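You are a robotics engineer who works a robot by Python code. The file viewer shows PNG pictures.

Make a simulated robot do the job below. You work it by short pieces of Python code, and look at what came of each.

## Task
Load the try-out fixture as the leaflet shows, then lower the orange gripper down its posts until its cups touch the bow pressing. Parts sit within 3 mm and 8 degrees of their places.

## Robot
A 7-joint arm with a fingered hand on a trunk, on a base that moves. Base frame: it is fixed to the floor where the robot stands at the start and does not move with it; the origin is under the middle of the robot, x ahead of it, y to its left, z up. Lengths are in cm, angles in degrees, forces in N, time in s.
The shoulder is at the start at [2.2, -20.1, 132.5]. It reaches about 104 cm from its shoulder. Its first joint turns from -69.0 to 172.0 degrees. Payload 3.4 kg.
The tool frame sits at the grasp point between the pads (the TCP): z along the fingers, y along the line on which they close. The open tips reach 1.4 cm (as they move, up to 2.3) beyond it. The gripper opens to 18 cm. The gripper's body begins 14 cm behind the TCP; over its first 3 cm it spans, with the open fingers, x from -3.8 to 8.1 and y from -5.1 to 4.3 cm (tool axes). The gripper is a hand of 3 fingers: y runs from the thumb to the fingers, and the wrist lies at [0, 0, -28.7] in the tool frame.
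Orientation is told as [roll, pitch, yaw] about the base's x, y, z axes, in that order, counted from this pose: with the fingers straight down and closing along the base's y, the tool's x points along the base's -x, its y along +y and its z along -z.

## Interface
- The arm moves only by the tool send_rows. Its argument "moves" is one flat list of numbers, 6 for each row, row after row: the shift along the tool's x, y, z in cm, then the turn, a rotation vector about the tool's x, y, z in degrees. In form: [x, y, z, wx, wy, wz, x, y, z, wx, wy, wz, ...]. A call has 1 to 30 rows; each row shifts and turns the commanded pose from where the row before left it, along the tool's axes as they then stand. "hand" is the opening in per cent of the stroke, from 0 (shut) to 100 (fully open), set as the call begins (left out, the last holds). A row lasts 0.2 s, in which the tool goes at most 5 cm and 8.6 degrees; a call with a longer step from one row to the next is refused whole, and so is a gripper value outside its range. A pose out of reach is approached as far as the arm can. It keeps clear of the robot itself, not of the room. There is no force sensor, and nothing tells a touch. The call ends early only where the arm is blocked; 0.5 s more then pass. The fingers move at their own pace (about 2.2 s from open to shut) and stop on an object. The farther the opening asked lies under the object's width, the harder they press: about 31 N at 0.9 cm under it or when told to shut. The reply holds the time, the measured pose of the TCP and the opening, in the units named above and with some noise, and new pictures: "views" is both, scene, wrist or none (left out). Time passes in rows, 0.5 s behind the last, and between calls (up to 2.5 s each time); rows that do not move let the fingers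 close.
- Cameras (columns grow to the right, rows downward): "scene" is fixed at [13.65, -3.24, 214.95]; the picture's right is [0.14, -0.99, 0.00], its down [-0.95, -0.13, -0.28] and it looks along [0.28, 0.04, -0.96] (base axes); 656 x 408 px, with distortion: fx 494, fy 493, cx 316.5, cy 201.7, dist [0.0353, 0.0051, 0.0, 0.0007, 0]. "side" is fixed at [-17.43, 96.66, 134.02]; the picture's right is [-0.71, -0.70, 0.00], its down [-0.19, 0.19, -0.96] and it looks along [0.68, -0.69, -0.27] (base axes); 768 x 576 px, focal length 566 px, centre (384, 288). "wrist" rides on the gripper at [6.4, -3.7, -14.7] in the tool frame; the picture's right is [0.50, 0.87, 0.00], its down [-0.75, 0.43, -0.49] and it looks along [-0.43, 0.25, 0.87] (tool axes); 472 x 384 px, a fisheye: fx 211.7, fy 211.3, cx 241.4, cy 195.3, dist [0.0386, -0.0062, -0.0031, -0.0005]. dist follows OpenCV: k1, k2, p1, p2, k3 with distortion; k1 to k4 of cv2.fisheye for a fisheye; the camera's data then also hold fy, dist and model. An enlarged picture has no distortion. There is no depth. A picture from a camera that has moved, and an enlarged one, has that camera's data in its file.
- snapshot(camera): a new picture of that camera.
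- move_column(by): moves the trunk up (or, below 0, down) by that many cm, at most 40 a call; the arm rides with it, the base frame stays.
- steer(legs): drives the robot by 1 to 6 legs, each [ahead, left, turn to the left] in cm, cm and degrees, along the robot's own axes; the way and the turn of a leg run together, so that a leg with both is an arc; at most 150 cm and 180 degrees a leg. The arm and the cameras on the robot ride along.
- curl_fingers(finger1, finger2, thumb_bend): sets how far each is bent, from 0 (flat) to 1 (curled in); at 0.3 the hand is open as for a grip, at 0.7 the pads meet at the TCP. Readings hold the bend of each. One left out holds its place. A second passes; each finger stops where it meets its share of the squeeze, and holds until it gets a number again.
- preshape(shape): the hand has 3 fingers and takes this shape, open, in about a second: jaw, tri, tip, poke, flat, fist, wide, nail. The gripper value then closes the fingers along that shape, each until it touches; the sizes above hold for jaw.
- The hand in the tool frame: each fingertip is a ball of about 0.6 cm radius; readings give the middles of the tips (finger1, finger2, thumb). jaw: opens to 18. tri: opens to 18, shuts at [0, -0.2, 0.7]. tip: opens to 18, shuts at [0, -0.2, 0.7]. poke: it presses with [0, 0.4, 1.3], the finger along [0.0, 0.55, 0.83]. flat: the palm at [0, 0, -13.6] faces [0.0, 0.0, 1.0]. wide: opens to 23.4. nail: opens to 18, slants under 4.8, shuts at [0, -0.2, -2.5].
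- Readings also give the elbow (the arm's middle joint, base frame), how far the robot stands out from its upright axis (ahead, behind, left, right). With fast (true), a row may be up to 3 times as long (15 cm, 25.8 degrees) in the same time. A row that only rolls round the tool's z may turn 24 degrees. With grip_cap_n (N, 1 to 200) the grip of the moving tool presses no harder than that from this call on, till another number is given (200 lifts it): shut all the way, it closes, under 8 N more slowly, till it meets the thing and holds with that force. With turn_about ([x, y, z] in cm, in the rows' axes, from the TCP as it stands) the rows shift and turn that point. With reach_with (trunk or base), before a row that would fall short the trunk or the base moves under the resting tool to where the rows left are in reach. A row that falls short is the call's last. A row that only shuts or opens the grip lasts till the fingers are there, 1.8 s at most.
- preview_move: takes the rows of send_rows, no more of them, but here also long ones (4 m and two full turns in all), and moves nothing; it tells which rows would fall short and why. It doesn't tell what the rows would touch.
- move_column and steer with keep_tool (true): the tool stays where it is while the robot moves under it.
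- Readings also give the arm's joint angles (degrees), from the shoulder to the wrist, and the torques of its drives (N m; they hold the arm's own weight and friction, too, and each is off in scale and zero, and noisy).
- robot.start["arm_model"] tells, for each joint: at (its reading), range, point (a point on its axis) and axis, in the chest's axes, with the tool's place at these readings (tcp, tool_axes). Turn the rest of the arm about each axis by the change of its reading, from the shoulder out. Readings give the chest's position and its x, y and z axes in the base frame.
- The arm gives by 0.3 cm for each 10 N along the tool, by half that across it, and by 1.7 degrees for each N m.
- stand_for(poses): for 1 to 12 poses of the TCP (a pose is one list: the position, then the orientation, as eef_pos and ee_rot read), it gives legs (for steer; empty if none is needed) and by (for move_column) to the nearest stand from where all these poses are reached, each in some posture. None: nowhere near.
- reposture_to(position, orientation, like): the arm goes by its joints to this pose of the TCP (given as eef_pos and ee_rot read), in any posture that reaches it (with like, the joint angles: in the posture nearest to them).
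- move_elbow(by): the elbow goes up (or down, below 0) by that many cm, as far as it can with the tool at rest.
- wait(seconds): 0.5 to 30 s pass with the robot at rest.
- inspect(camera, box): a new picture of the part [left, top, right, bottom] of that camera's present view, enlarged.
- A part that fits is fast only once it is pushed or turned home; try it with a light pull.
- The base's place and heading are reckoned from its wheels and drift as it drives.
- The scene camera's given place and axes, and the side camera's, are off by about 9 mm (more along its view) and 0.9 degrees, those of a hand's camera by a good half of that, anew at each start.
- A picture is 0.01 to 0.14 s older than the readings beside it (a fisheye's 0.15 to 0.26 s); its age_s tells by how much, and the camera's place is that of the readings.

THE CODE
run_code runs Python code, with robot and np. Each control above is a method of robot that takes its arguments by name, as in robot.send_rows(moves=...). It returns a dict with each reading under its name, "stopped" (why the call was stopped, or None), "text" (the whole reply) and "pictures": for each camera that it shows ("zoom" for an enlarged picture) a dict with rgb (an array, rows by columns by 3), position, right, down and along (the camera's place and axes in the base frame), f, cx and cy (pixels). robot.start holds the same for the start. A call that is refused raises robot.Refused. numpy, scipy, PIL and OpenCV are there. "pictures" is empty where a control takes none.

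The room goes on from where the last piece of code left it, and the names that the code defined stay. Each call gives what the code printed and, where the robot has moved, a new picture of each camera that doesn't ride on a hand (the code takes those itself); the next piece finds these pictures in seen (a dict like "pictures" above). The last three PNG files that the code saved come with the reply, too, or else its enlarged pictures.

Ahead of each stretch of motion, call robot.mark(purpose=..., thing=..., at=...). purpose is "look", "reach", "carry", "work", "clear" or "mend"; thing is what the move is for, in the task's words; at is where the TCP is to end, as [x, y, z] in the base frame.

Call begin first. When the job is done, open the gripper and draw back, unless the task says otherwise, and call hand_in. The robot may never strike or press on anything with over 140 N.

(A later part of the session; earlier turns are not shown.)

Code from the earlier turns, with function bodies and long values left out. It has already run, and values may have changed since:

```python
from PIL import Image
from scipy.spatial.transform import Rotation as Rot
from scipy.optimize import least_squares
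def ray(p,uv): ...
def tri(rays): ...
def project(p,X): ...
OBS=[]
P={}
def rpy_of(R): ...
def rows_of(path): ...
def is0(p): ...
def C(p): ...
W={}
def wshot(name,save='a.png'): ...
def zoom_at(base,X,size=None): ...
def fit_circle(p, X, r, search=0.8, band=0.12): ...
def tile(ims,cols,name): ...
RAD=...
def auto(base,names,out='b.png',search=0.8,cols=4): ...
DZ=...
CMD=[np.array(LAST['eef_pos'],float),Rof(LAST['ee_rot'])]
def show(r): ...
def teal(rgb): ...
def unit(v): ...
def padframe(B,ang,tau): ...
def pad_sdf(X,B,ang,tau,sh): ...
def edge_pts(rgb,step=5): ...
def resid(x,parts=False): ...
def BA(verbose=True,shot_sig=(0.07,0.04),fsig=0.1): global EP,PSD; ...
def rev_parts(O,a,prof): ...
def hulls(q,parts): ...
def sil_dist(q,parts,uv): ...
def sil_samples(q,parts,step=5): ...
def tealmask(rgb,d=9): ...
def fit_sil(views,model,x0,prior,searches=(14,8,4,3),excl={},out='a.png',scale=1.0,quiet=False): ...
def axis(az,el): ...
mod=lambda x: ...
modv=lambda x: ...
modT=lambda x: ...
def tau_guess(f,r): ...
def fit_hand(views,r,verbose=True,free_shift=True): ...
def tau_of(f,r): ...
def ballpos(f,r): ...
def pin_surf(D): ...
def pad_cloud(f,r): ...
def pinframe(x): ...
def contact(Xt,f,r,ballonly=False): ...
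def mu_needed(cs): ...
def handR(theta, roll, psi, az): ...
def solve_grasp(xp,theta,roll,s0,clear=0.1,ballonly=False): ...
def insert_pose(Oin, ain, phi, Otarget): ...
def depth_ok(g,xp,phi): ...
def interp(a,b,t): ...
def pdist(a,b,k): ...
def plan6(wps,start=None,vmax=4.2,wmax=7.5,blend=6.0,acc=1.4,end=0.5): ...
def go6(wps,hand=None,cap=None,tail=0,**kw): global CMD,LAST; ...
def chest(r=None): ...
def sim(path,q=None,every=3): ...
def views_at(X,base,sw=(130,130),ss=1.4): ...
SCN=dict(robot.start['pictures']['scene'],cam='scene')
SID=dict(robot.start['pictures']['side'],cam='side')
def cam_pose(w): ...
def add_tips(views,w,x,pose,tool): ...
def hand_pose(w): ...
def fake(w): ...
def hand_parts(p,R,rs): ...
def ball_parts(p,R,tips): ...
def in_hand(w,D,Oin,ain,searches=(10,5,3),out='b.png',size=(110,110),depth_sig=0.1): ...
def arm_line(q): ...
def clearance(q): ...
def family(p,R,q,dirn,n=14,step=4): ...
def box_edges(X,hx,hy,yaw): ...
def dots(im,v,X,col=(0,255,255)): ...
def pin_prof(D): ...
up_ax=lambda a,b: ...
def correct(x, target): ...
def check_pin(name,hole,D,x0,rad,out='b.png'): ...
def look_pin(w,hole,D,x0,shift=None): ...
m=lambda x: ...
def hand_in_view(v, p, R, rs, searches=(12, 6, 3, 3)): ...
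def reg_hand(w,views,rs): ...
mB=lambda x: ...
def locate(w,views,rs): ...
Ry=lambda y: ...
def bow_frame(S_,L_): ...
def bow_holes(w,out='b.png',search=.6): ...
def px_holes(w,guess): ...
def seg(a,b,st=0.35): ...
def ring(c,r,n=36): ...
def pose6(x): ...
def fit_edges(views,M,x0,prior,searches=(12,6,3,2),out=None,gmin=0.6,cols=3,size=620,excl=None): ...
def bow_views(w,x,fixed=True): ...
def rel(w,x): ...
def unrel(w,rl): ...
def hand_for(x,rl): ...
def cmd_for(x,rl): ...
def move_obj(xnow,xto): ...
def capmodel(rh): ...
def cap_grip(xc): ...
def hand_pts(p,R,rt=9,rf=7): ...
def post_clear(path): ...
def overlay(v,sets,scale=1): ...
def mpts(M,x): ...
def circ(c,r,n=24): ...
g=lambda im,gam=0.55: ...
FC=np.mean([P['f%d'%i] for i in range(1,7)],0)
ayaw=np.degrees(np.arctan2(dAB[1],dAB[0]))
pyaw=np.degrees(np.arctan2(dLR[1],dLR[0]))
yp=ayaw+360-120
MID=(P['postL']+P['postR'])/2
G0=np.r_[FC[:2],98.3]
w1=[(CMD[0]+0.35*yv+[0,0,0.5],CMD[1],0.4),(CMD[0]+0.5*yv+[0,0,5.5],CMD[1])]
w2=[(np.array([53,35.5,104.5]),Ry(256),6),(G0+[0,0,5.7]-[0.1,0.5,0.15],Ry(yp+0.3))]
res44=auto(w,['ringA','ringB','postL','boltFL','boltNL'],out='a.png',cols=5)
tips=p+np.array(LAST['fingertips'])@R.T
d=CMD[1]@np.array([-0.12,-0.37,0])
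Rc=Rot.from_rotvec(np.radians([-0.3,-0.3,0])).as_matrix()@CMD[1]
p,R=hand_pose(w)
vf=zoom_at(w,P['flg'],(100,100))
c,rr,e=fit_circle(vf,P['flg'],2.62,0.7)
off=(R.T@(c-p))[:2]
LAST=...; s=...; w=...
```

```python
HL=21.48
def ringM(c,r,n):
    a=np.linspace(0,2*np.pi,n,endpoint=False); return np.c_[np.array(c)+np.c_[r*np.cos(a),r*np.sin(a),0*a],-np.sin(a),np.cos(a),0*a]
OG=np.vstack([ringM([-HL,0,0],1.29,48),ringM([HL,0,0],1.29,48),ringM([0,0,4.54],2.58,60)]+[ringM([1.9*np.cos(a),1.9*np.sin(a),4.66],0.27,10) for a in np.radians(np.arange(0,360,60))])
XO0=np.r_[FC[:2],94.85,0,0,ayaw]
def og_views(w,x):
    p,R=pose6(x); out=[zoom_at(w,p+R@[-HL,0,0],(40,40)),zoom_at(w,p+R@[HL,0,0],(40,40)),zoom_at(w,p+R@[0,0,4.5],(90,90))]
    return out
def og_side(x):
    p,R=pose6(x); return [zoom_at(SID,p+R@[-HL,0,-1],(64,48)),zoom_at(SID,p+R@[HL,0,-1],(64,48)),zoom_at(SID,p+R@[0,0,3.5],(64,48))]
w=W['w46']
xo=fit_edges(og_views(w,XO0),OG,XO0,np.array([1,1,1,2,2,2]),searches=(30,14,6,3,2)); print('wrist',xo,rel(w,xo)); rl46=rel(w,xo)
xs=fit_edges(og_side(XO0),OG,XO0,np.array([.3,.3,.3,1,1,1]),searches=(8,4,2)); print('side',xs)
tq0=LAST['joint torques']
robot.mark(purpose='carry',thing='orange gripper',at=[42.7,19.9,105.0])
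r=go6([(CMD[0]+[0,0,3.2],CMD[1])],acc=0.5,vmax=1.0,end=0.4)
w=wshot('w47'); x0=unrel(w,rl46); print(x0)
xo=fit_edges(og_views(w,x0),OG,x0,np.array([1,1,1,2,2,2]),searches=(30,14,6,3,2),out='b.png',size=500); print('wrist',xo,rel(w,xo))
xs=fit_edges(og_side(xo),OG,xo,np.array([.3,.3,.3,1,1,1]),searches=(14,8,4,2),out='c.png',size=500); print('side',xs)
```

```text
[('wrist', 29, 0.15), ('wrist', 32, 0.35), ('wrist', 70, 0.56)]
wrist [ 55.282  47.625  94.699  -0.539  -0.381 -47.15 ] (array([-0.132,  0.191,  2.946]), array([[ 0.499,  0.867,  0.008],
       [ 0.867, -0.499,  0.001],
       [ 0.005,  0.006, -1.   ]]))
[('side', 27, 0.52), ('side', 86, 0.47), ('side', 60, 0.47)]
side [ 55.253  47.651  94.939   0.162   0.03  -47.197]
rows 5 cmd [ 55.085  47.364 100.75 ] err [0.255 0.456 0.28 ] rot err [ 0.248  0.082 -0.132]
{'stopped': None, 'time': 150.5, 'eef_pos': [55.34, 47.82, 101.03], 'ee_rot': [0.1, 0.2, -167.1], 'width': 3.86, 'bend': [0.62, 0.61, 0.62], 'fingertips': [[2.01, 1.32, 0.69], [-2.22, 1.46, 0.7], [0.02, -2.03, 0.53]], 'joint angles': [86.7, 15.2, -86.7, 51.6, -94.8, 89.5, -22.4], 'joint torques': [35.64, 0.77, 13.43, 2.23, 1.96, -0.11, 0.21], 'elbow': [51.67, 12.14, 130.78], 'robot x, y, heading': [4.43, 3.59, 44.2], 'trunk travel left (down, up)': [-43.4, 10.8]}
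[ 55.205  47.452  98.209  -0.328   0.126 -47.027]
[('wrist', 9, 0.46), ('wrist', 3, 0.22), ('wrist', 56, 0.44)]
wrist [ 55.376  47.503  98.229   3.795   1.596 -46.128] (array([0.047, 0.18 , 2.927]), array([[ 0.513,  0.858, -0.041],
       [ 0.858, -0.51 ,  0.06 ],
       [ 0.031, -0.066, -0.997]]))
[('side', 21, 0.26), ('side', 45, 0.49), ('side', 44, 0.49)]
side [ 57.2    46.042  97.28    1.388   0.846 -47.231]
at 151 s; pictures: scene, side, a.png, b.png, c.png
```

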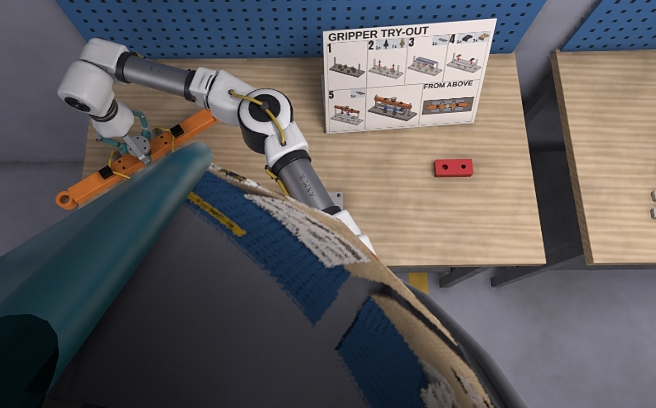

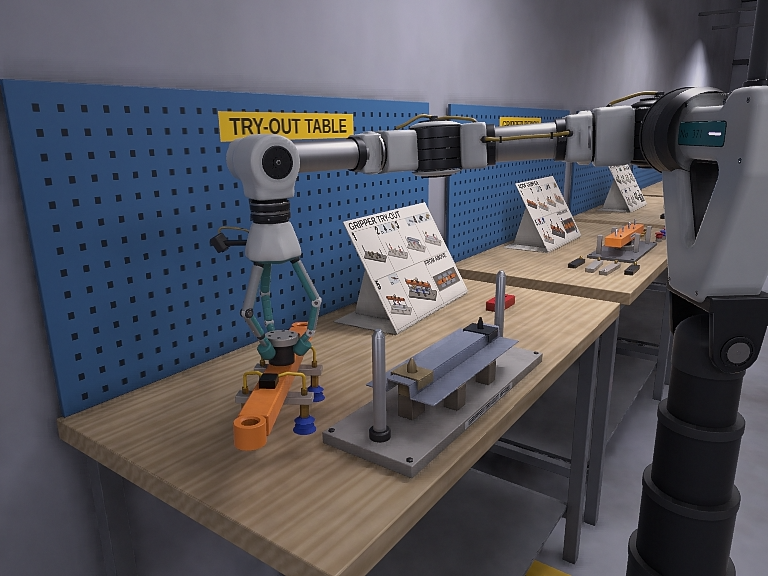

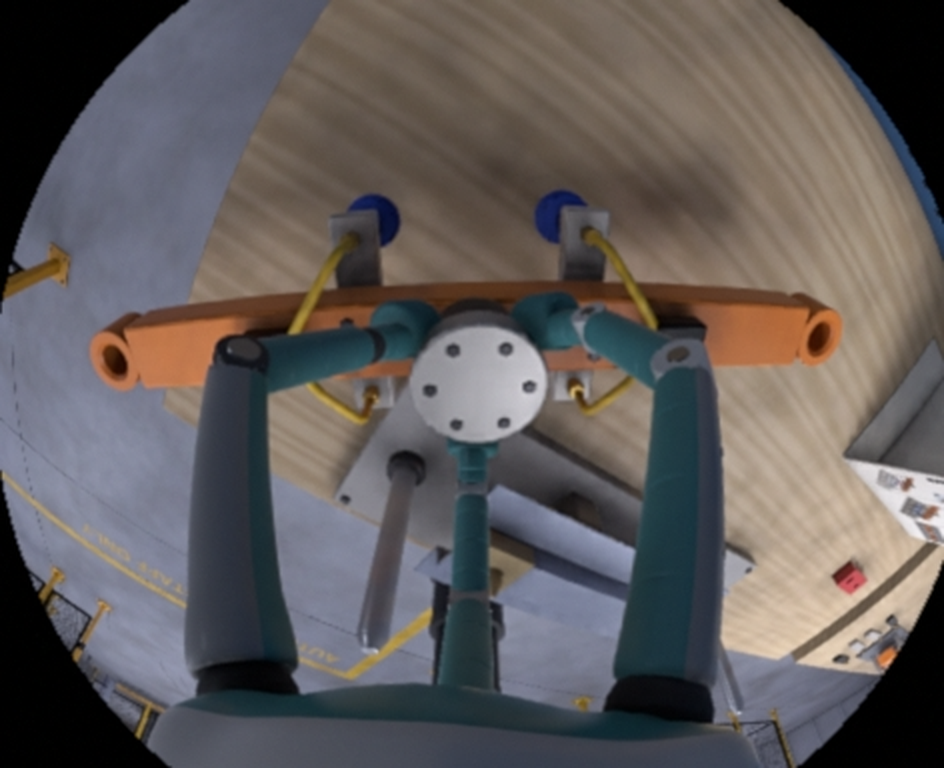

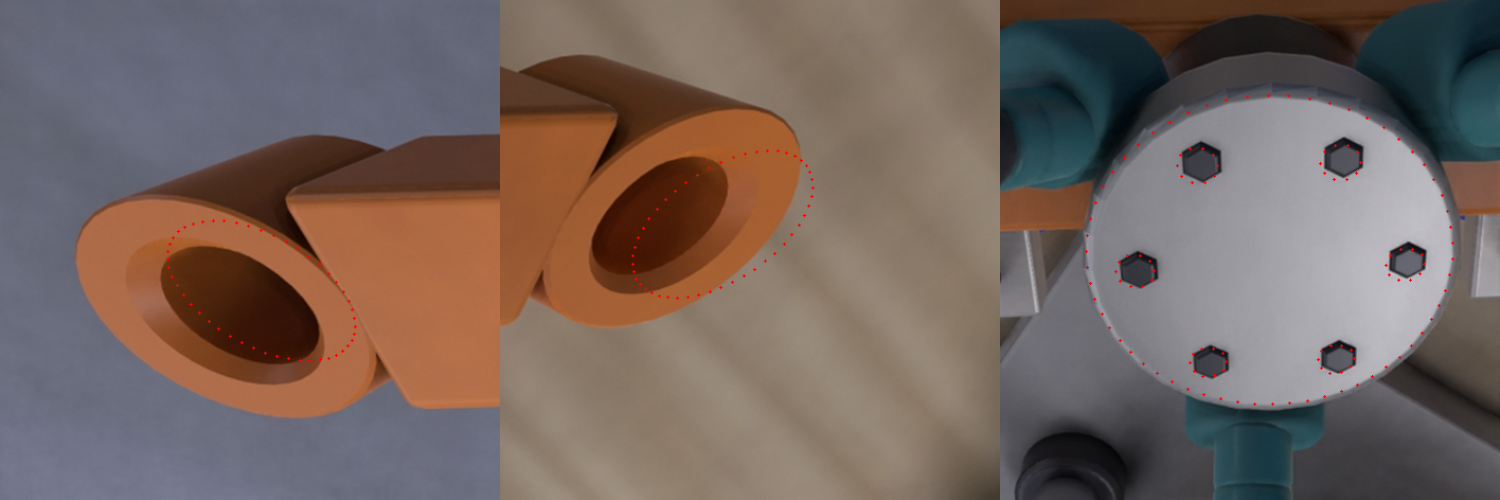

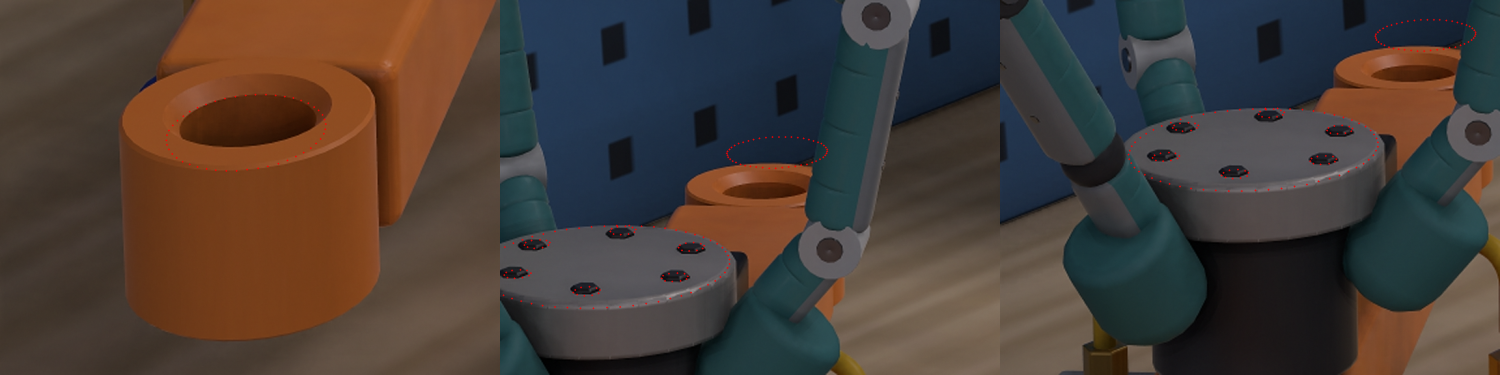

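```python
def og_fit(w,x0,out='b.png',searches=(14,8,4,2),side=True,verbose=True):
    vs=og_views(w,x0)
    xo=fit_edges(vs,OG,x0,np.array([1,1,1,3,3,3]),searches=searches,out=out,size=500)
    rl=rel(w,xo); print('wrist',xo,'rel',rl[0],np.degrees(Rot.from_matrix(rl46[1].T@rl[1]).as_rotvec()))
    if side:
        xs=fit_edges(og_side(xo),OG,xo,np.array([.1,.1,.1,.5,.5,.5]),searches=(12,8,4,2),out='c.png',size=500); print('side',xs)
    return xo,rl
w=wshot('w48',None)
vs=og_views(W['w47'],x0)
obs=[(vs[0],[-HL,0,0],np.array([222,313])*472/500),(vs[1],[HL,0,0],np.array([173,222])*472/500),(vs[2],[0,0,4.66],np.array([273,262])*472/500)]
def f(x):
    p,R=pose6(x); return np.r_[np.concatenate([(project(C(v),p+R@np.array(m))[0]-uv)/3 for v,m,uv in obs]),(x-x0)/[.3,.3,.2,2,5,5]]
x1=least_squares(f,x0).x; print(x1)
xo,rlO=og_fit(w,x1)
print(robot.snapshot(camera='side')['text'])
```

```text
[ 55.219  47.5    98.228   1.001   3.309 -46.23 ]
[('wrist', 33, 0.32), ('wrist', 30, 0.29), ('wrist', 71, 0.52)]
wrist [ 55.206  47.481  98.198   1.619   3.281 -46.287] rel [-0.123  0.163  2.957] [1.925 3.164 0.751]
[('side', 25, 0.33), ('side', 80, 0.5), ('side', 87, 0.41)]
side [ 55.139  47.639  98.202   1.933   3.215 -46.325]
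taken
at 151 s; pictures: b.png, c.png
```

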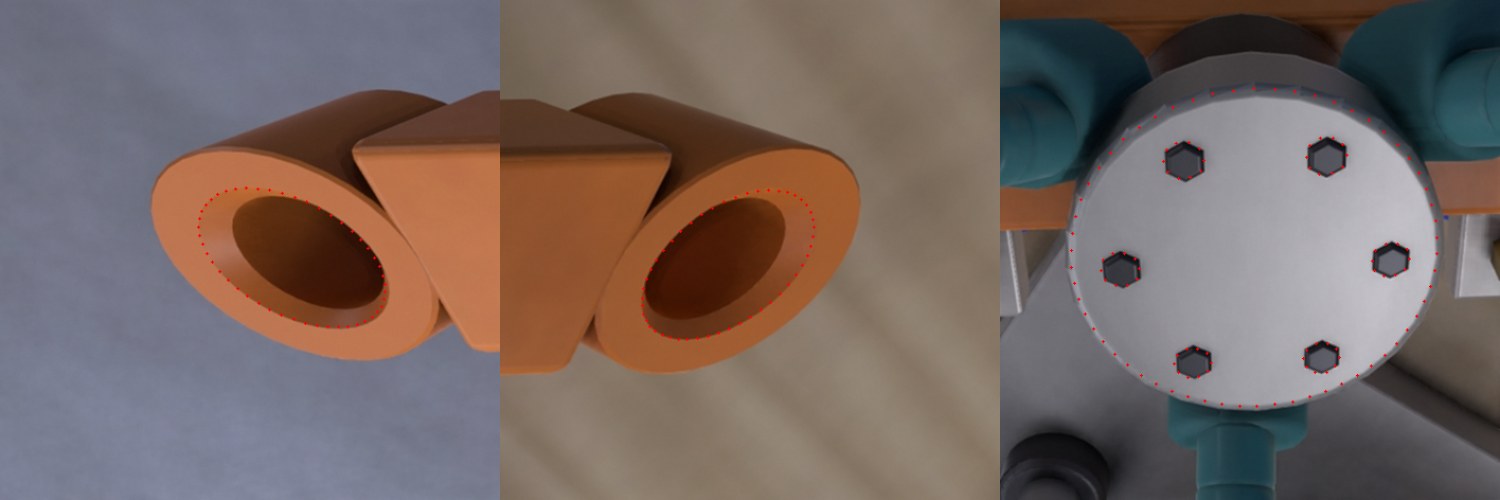

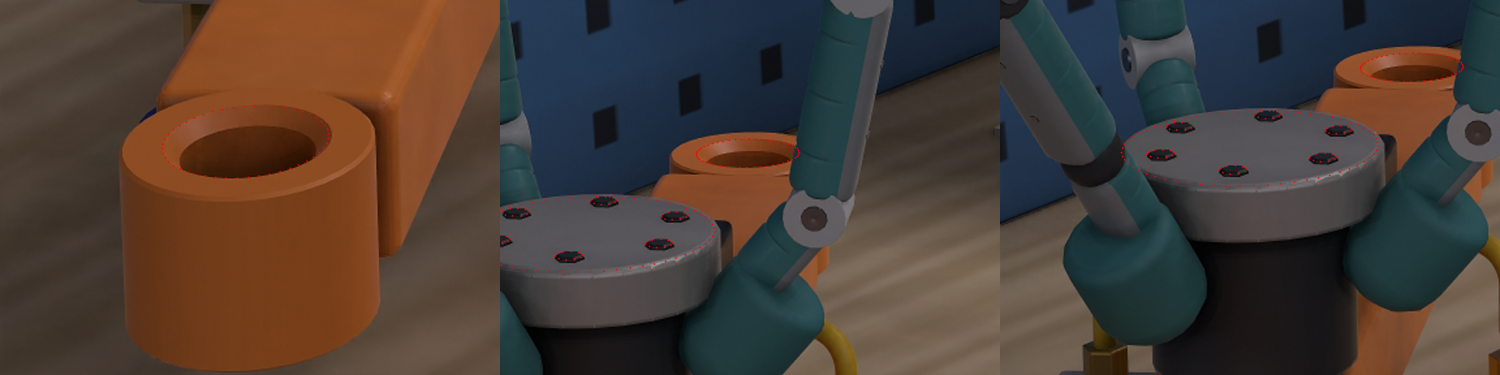

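```python
xnow=np.r_[(xo[:3]+np.array([55.14,47.64,98.2]))/2,1.75,3.25,-46.3]
BIAS=np.array([0.1,0.3,0.2])
x1=np.r_[xnow[:2],111.3,0,0,-47.5]; x2=np.r_[51.5,31,111.6,0,0,-66]; x3=np.r_[MID[:2],111.2,0,0,pyaw]
wps=[move_obj(xnow,x1)+(5,),move_obj(xnow,x2)+(8,),move_obj(xnow,x3)]
kw=dict(vmax=2.8,wmax=4.0,acc=0.6,end=0.3)
path=plan6(wps,**kw)
# clearance of cups / beam to the posts
loc=np.array([[sx*6,sy*4.3,z] for sx in(-1,1) for sy in(-1,1) for z in(-8.8,-6,-3)]+[[t,0,-3.3] for t in np.linspace(-23,23,24)])
b,B=pose6(xnow); Lt=(b+loc@B.T-CMD[0]-BIAS)@CMD[1]
for k in('postL','postR'):
    D=np.array([[np.linalg.norm(q-np.r_[P[k][:2],min(q[2],105.65)]) for q in p+BIAS+Lt@R.T] for p,R in path]); print(k,D[:,:12].min(),D[:,12:].min())
print(len(path),np.round([p for p,R in path],1)[::3])
pv=robot.preview_move(moves=rows_of(path)[:180]); print(pv['text'])
```

```text
postL 6.6457640017729 2.2780743263415415
postR 16.06792965180277 2.301021666024791
22 [[ 55.1  47.4 100.8]
 [ 55.1  47.4 103.5]
 [ 55.   47.2 110.9]
 [ 53.6  40.7 114. ]
 [ 51.4  32.9 114.1]
 [ 47.5  25.9 114. ]
 [ 44.   21.4 113.8]
 [ 42.7  19.8 113.7]]
every row is in reach
fingertips at the last pose, as now bent (base frame): [[44.1, 18.2, 113.4], [40.2, 19.7, 113.3], [43.5, 22.1, 113.3]]
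at 151 s; pictures: scene, side
```

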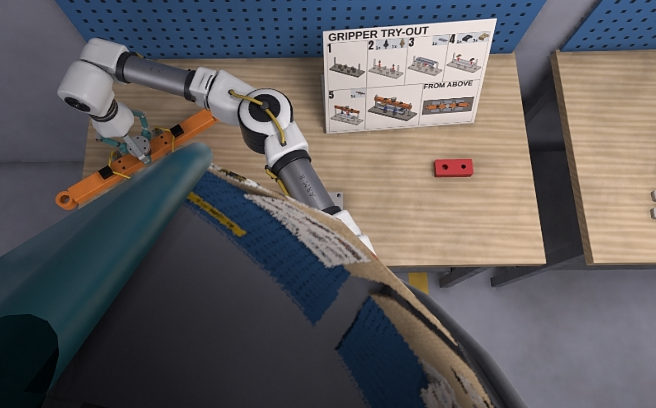

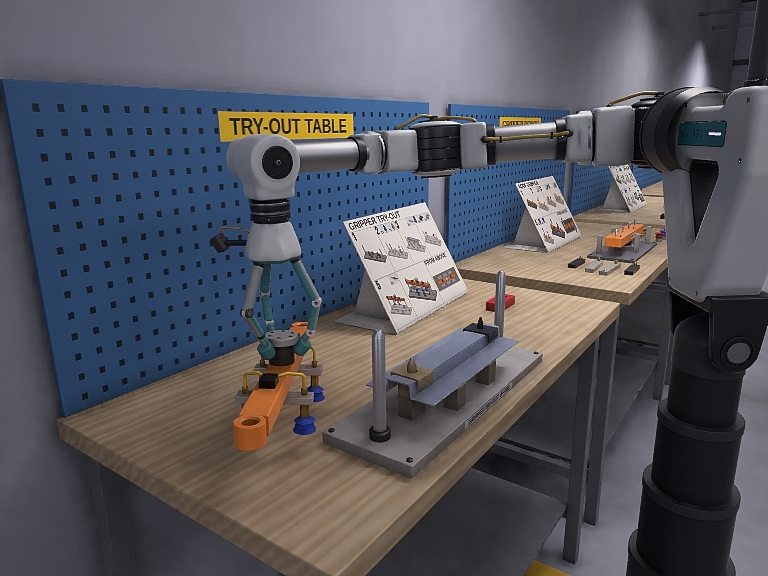

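```python
r=go6([wps[0],wps[1][:2]],**kw)
w=wshot('w49'); x0=unrel(w,rlO); print(x0)
xo2,rl2=og_fit(w,x0,searches=(30,14,8,4,2))
```

```text
rows 16 cmd [ 51.46   30.969 114.139] err [0.08  0.431 0.181] rot err [-0.107  0.392 -0.053]
{'stopped': None, 'time': 155.0, 'eef_pos': [51.54, 31.4, 114.32], 'ee_rot': [4.2, 0.0, 173.3], 'width': 3.75, 'bend': [0.62, 0.61, 0.62], 'fingertips': [[2.01, 1.32, 0.69], [-2.22, 1.46, 0.7], [0.02, -2.03, 0.53]], 'joint angles': [98.2, 36.1, -85.9, 86.1, -83.9, 103.3, 11.9], 'joint torques': [28.57, -0.34, 15.42, -0.41, 1.95, 0.21, 0.12], 'elbow': [57.5, -1.05, 137.17], 'robot x, y, heading': [4.43, 3.59, 44.2], 'trunk travel left (down, up)': [-43.4, 10.8]}
[ 51.32   31.17  111.41   -0.463  -0.278 -66.239]
[('wrist', 24, 0.6), ('wrist', 7, 0.46), ('wrist', 55, 0.41)]
wrist [ 51.081  30.994 111.403  -3.306  -0.202 -66.421] rel [-0.34   0.365  2.978] [-0.923  3.23   0.656]
[('side', 10, 0.27), ('side', 24, 0.54), ('side', 45, 0.36)]
side [ 50.993  31.174 111.443  -1.165  -0.234 -66.869]
at 155 s; pictures: scene, side, a.png, b.png, c.png
```

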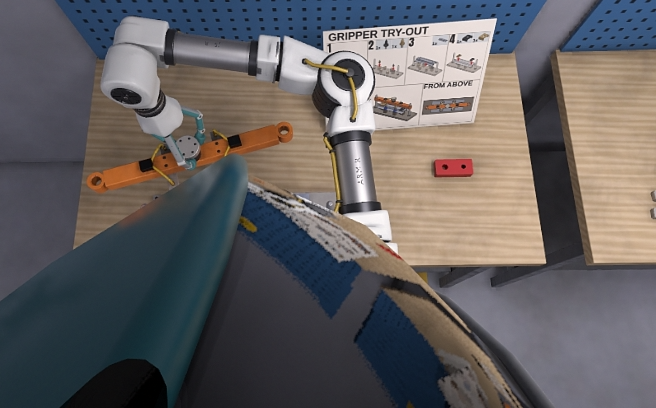

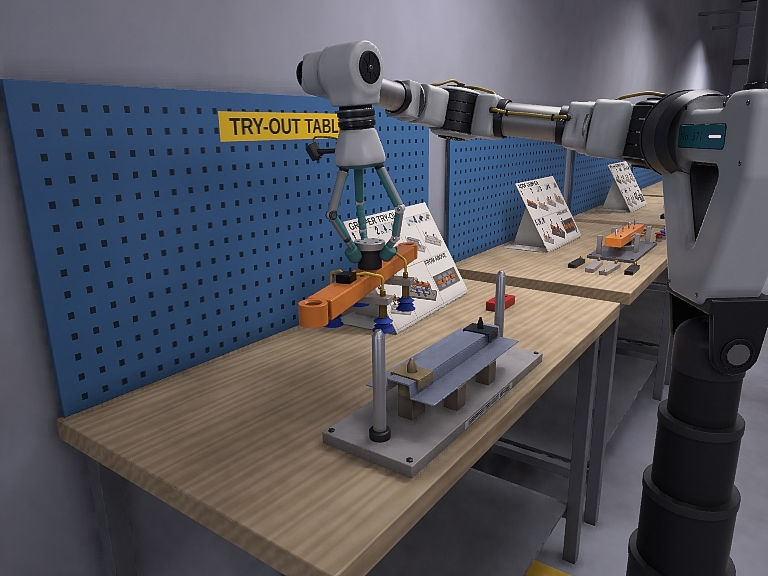

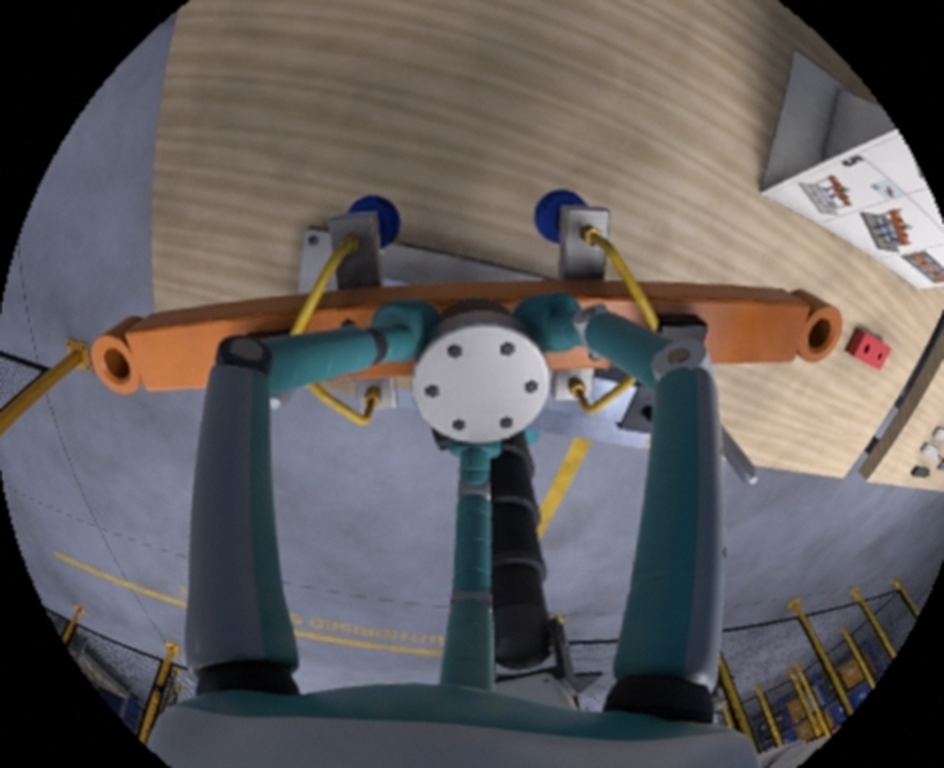

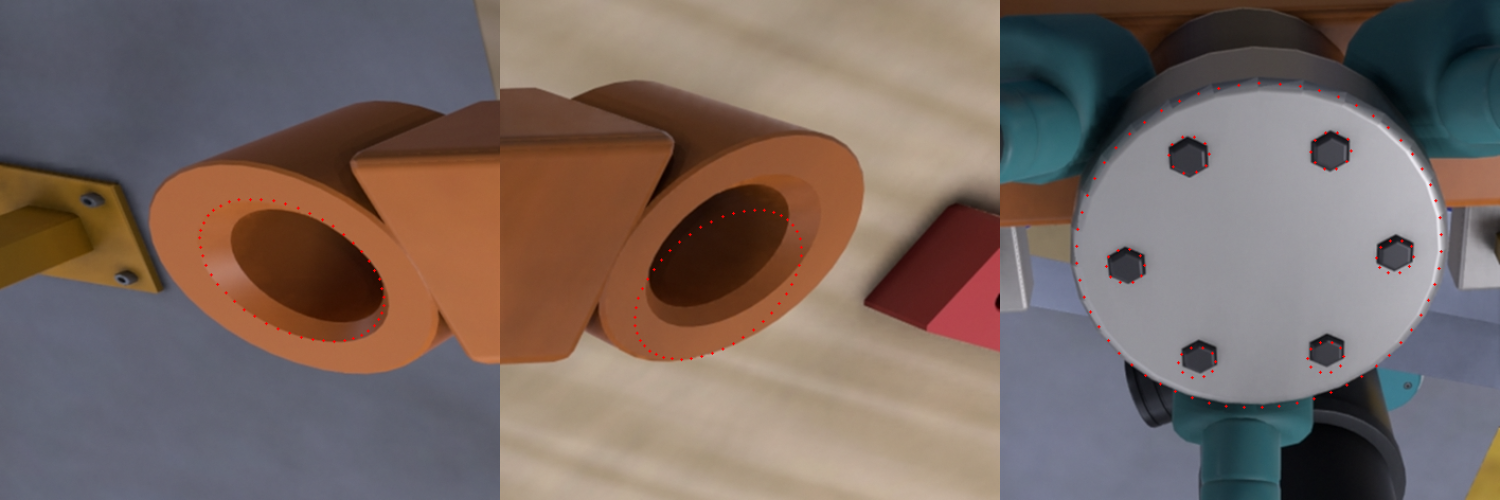

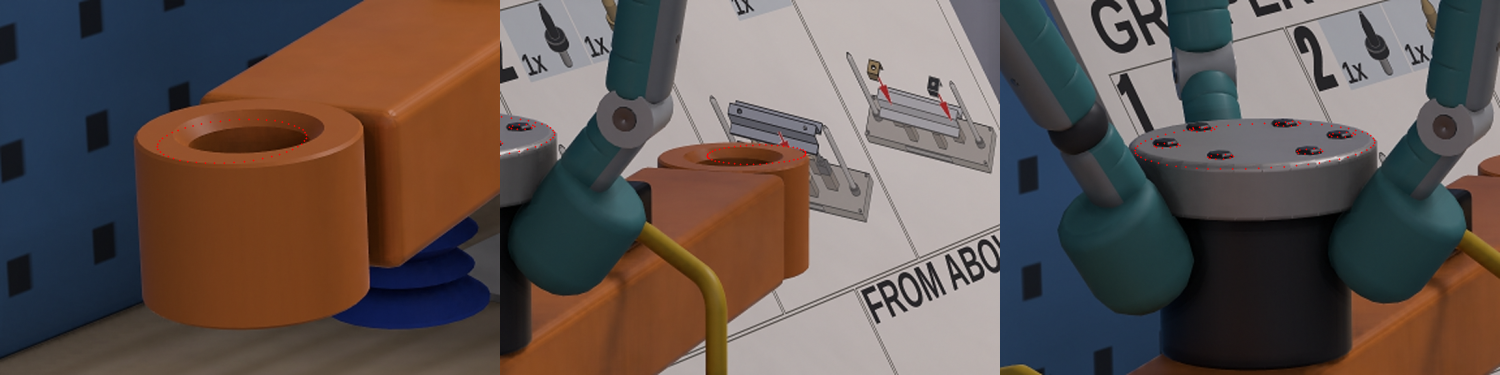

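```python
xo2,rl2=og_fit(w,x0+[0,0,0,0,0,0.5],searches=(10,6,4,2))
```

```text
[('wrist', 31, 0.35), ('wrist', 35, 0.3), ('wrist', 69, 0.63)]
wrist [ 51.321  31.096 111.382  -0.404  -0.179 -65.56 ] rel [-0.113  0.233  2.991] [2.005 3.247 1.43 ]
[('side', 13, 0.22), ('side', 62, 0.27), ('side', 57, 0.49)]
side [ 49.286  33.026 112.007   0.224   0.161 -65.037]
at 155 s; pictures: b.png, c.png
```

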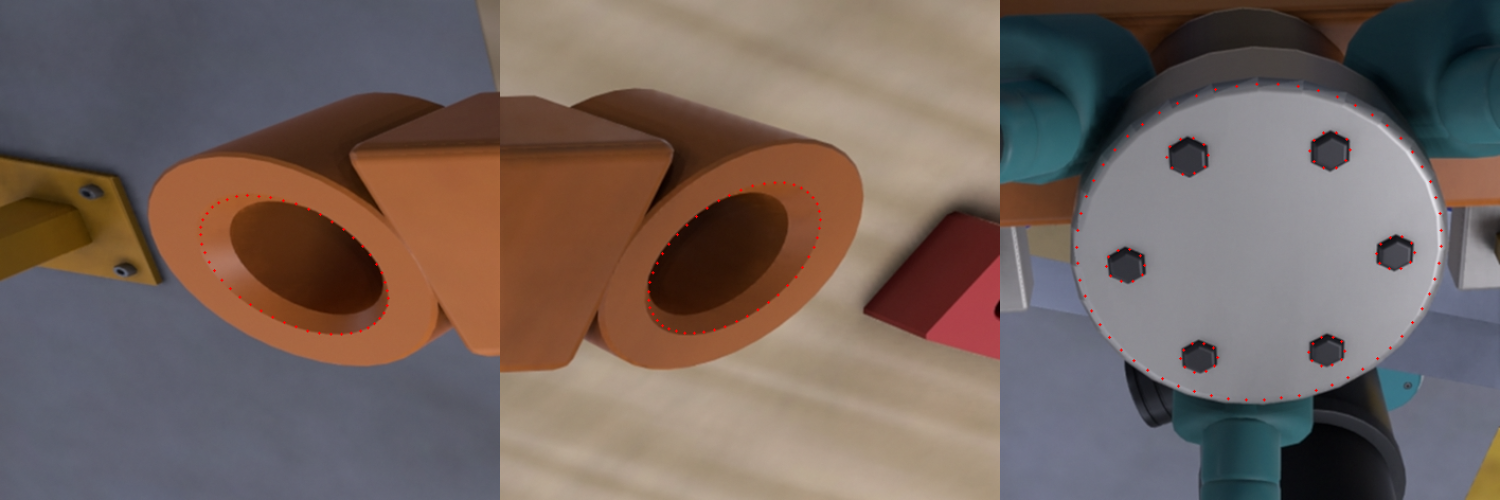

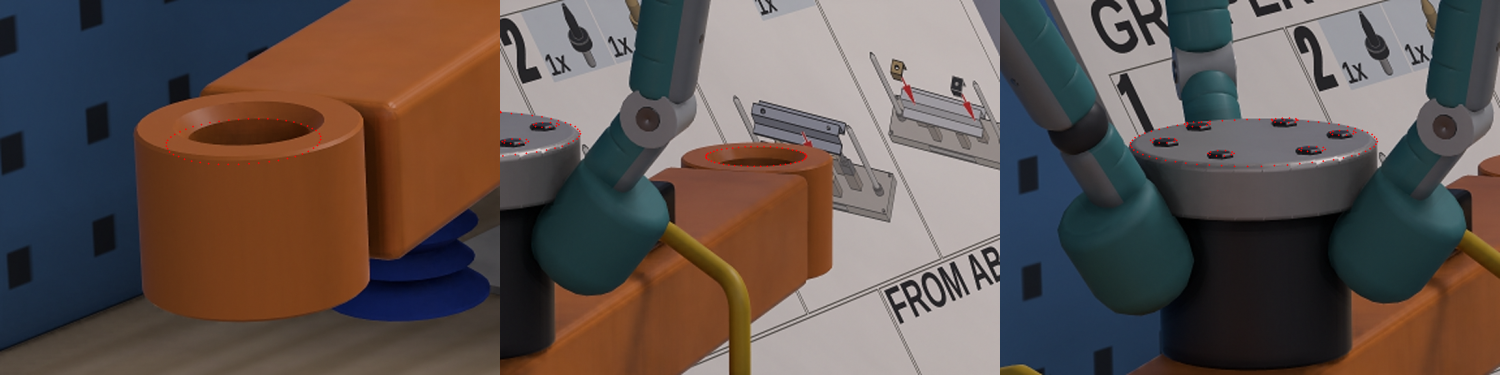

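```python
xnow=np.r_[51.3,31.2,111.38,-0.2,-0.15,-65.56]
x3=np.r_[MID[:2],110.8,0,0,pyaw]
r=go6([move_obj(xnow,x3)],**kw)
w=wshot('w50'); x0=unrel(w,rl2); print(x0)
xo3,rl3=og_fit(w,x0,searches=(10,6,4,2),side=False)
sL=zoom_at(SID,P['postL']+[0,0,2],(64,48)); sR=zoom_at(SID,P['postR']+[0,0,2],(48,36))
wL=zoom_at(w,P['postL']+[0,0,1],(56,56)); wR=zoom_at(w,P['postR']+[0,0,1],(56,56))
def og_ov(v,x,sc=1):
    p,R=pose6(x); pts=np.vstack([ringM([sx*HL,0,z],rr,40)[:,:3] for sx in(-1,1) for z,rr in((0,1.29),(-3.2,1.97))])
    return overlay(dict(v,rgb=g(v['rgb'],.7)),[(p+pts@R.T,(255,255,0)),(np.vstack([circ(P[k],0.47) for k in('postL','postR')]),(0,255,0))],sc)
tile([og_ov(sL,xo3),og_ov(sR,xo3),og_ov(wL,xo3,1.2),og_ov(wR,xo3,1.2)],2,'b.png')
```

```text
rows 11 cmd [ 42.838  19.541 113.56 ] err [0.172 0.359 0.2  ] rot err [-0.235  0.174 -0.042]
{'stopped': None, 'time': 157.7, 'eef_pos': [43.01, 19.9, 113.76], 'ee_rot': [4.1, 0.4, 157.4], 'width': 3.72, 'bend': [0.62, 0.61, 0.63], 'fingertips': [[2.01, 1.32, 0.69], [-2.22, 1.46, 0.7], [0.1, -1.97, 0.65]], 'joint angles': [99.0, 48.9, -85.0, 114.2, -77.9, 101.5, 43.4], 'joint torques': [22.34, -0.28, 14.38, -0.83, 2.28, 0.06, 0.22], 'elbow': [57.89, -9.62, 136.77], 'robot x, y, heading': [4.43, 3.58, 44.2], 'trunk travel left (down, up)': [-43.4, 10.8]}
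[ 42.696  19.527 110.759  -0.044  -0.122 -81.289]
[('wrist', 29, 0.34), ('wrist', 35, 0.27), ('wrist', 67, 0.56)]
wrist [ 42.703  19.527 110.739   0.045  -0.485 -81.134] rel [-0.106  0.23   3.01 ] [2.104 2.882 1.576]
at 158 s; pictures: scene, side, a.png, b.png
```

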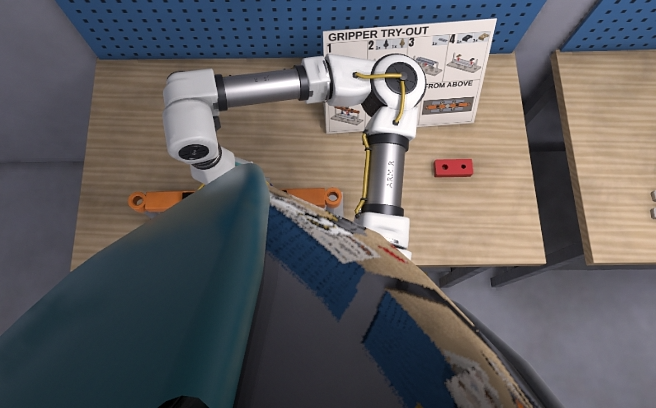

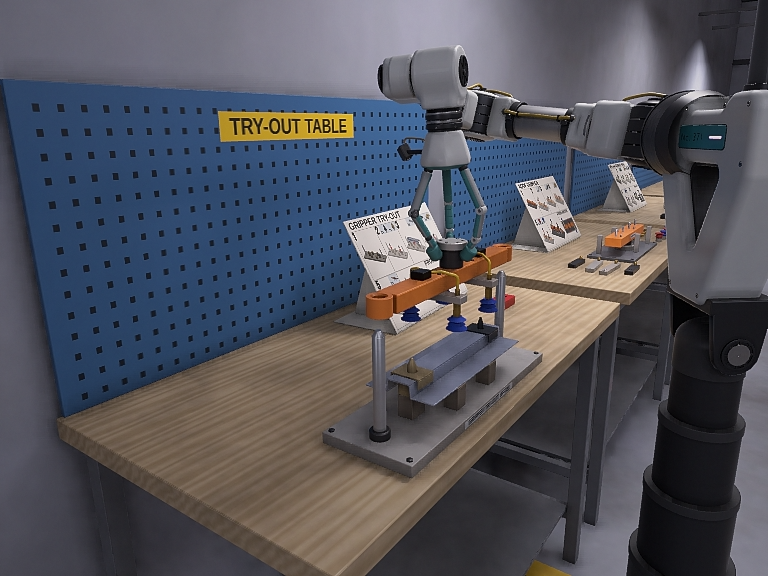

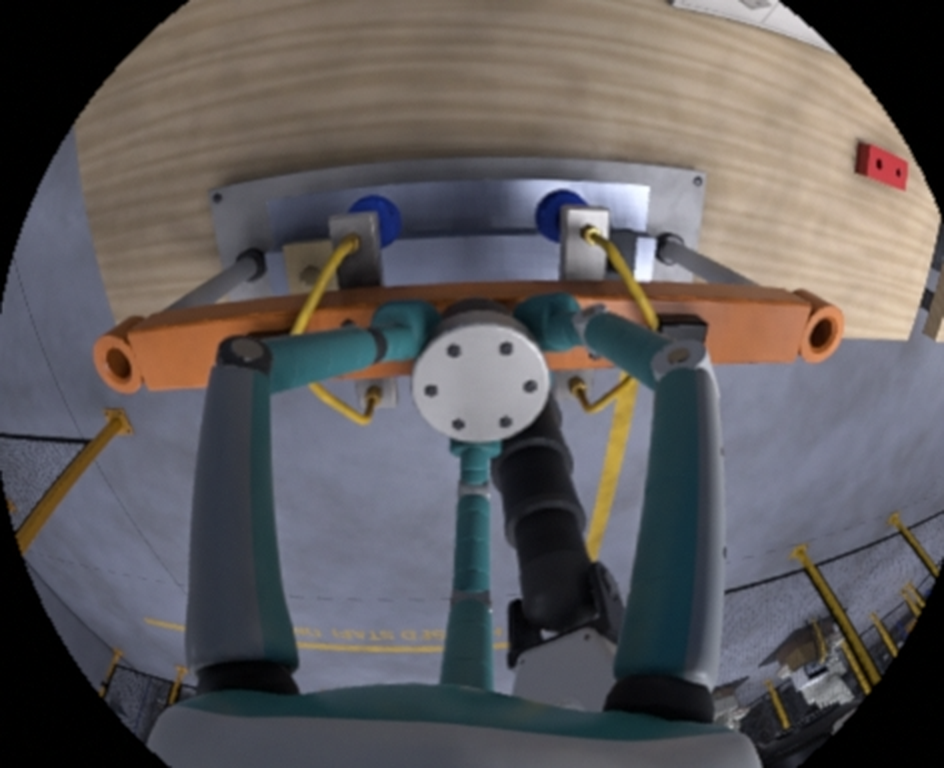

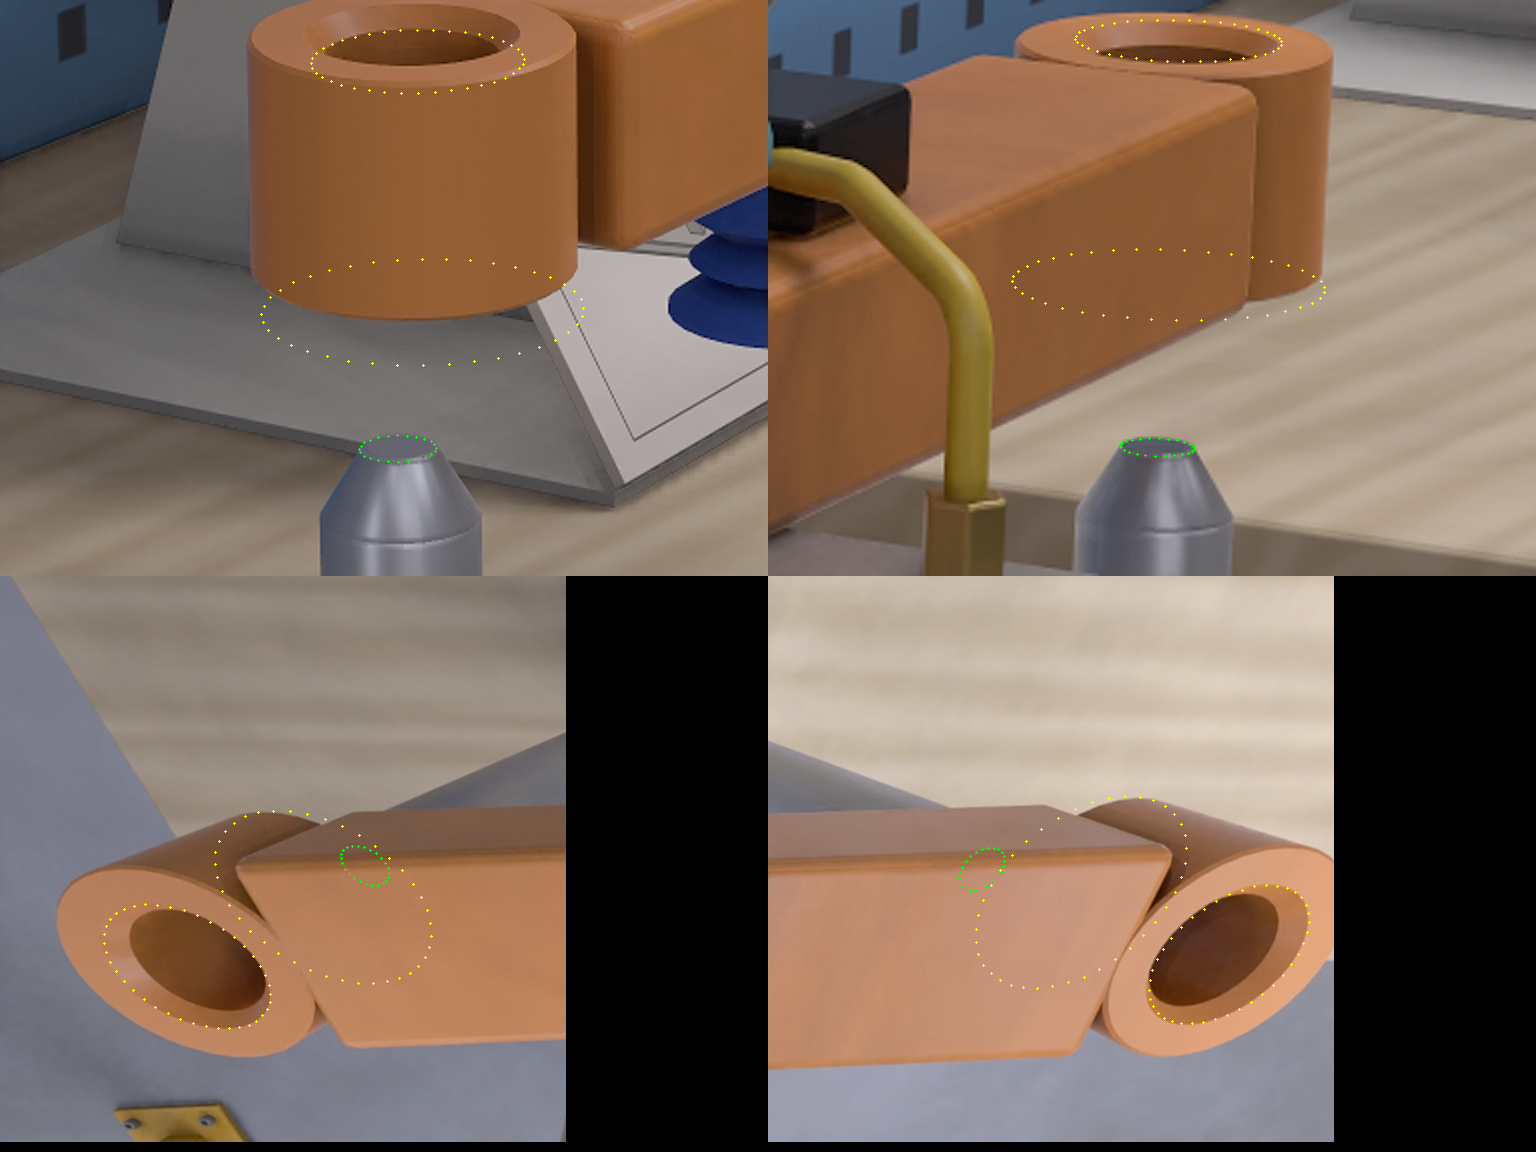

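```python
p,R=pose6(xo3); rA=p+R@[-HL,0,0]; rB=p+R@[HL,0,0]; print(rA,rB)
cA=zoom_at(SCN,rA,(40,25)); cB=zoom_at(SCN,rB,(40,25)); sA=zoom_at(SID,rA,(48,36)); sB=zoom_at(SID,rB,(48,36))
RM=ringM([0,0,0],1.29,60)
def ring_fit(vs,x0,out):
    x=fit_edges(vs,RM,np.r_[x0,0,0,0],np.array([1,1,1,.01,.01,.01]),searches=(10,6,3,2),out=out,cols=2,size=700); return x[:3]
A=ring_fit([cA,sA],rA+[0,0.1,0.3],'b.png'); B_=ring_fit([cB,sB],rB,'c.png')
print(A,B_,np.linalg.norm(A-B_)); print('A-postL',A-P['postL'],'B-postR',B_-P['postR'])
res50=auto(w,['boltFL','boltFR'],out='a.png')
```

```text
[ 39.393  40.75  110.558] [ 46.014  -1.696 110.921]
[('scene', 11, 0.41), ('side', 39, 0.44)]
[('scene', 27, 0.41), ('side', 38, 0.61)]
[ 39.415  40.786 110.886] [ 46.176  -1.782 110.86 ] 43.10194878559477
A-postL [-0.078 -0.313  5.237] B-postR [ 0.311 -0.392  5.209]
boltFL d [-0.098 -0.163] r 0.534 e 0.020
boltFR d [-0.094  0.145] r 0.538 e 0.020
at 158 s; pictures: b.png, c.png, a.png
```

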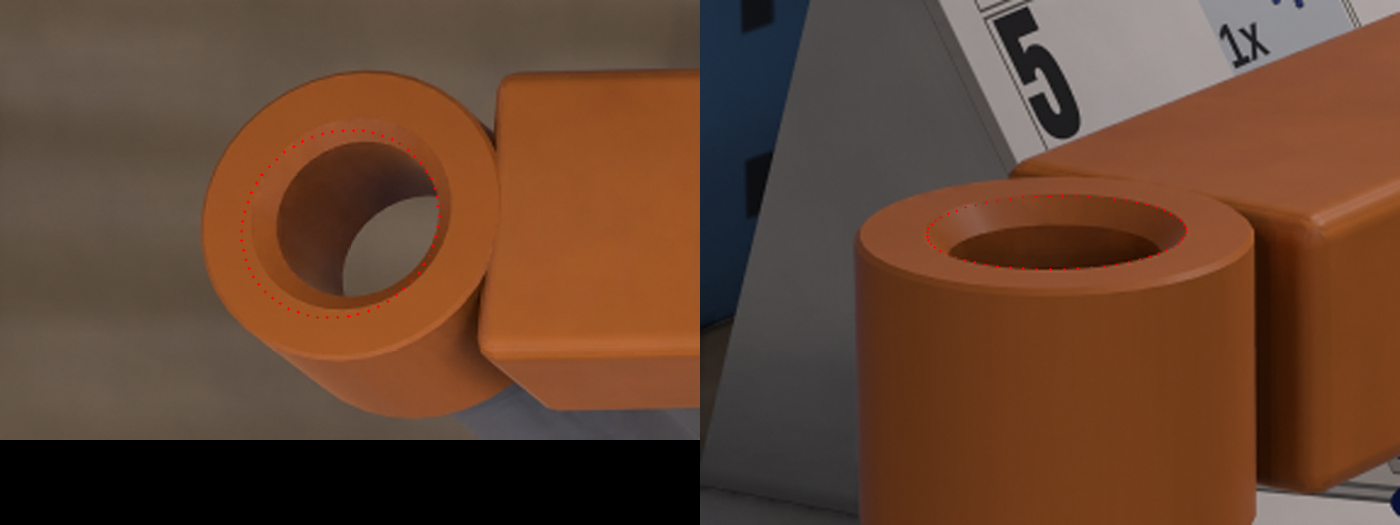

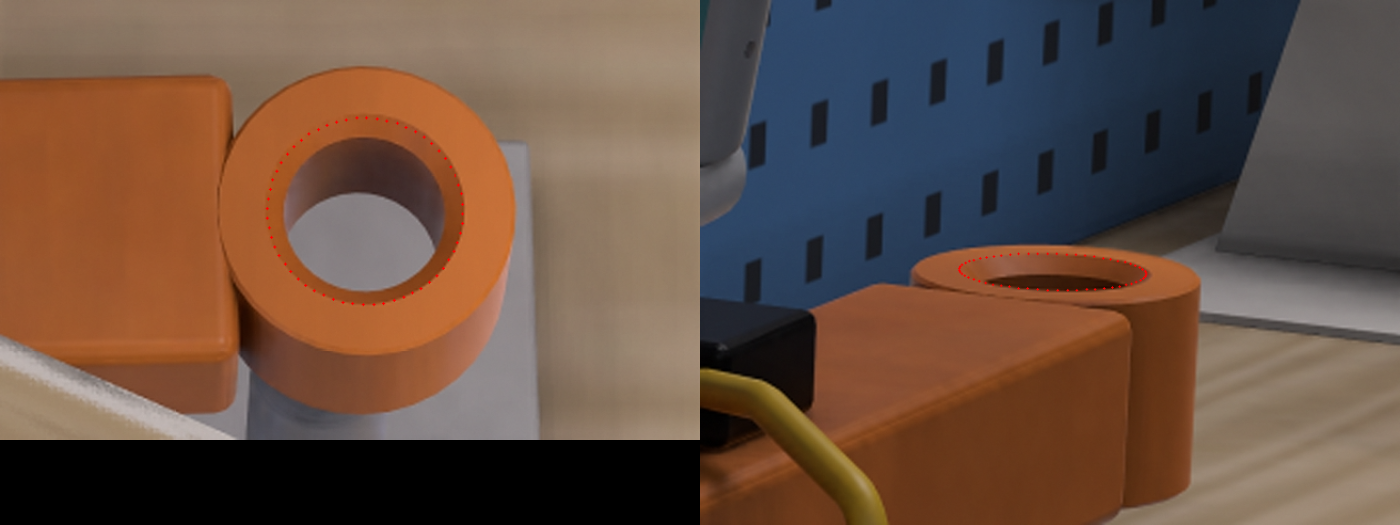

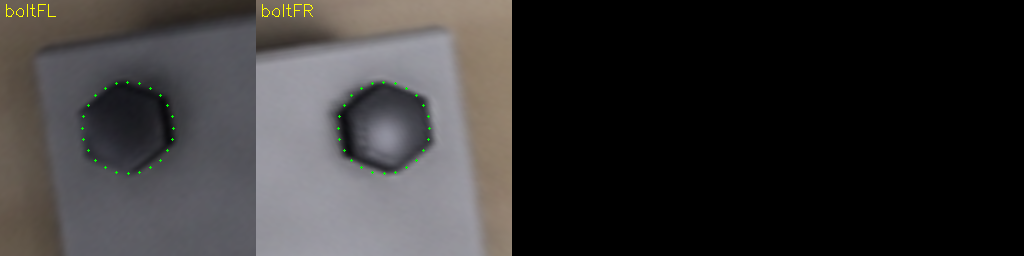

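```python
k=lambda v,uv:(np.array(uv)+.5)*v['rgb'].shape[1]/700-.5
A,eA=tri([ray(C(cA),k(cA,(351,213.5))),ray(C(sA),k(sA,(357,232)))]); B_,eB=tri([ray(C(cB),k(cB,(366.5,209))),ray(C(sB),k(sB,(353,272)))])
print(A,eA,B_,eB,np.linalg.norm(A-B_)); print('A-postL',A-P['postL'],'B-postR',B_-P['postR'])
d=B_-A; print('yaw',np.degrees(np.arctan2(d[1],d[0])),pyaw,'tilt',np.degrees(d[2]/43),'mid',(A+B_)/2-MID)
# side-view lateral offsets, directly
for nm,X,s_,uv in (('L',P['postL'],sA,(357,232)),('R',P['postR'],sB,(353,272))):
    o,dd=ray(C(s_),k(s_,uv)); n=unit(np.cross(dd,[0,0,1.])); print(nm,'right of post by',(o-X)@n,n)
print([ (o[0],o[1]) for o in OBS if o[1] in('postL','postR','postR_a')]); print(PSD['postL'],PSD['postR'])
```

```text
[ 39.557  40.676 110.847] [0.029392820386064722, 0.02939282038606142] [ 46.195  -1.802 110.856] [0.014703967274156486, 0.014703967274161612] 42.99382619015663
A-postL [ 0.064 -0.423  5.198] B-postR [ 0.33  -0.413  5.205]
yaw -81.1183433731984 -81.47147187060506 tilt 0.010896987262800884 mid [ 0.197 -0.418  5.202]
L right of post by 0.28038405426957214 [-0.708 -0.706  0.   ]
R right of post by -0.04330211438541363 [-0.844 -0.536  0.   ]
[('sA', 'postL'), ('sB', 'postR'), ('dA', 'postL'), ('dB', 'postR'), ('scene_postR18', 'postR_a'), ('w1_postR', 'postR_a')]
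[0.088 0.086 0.052] [0.049 0.051 0.05 ]
at 158 s; pictures: none, as the robot has not moved
```

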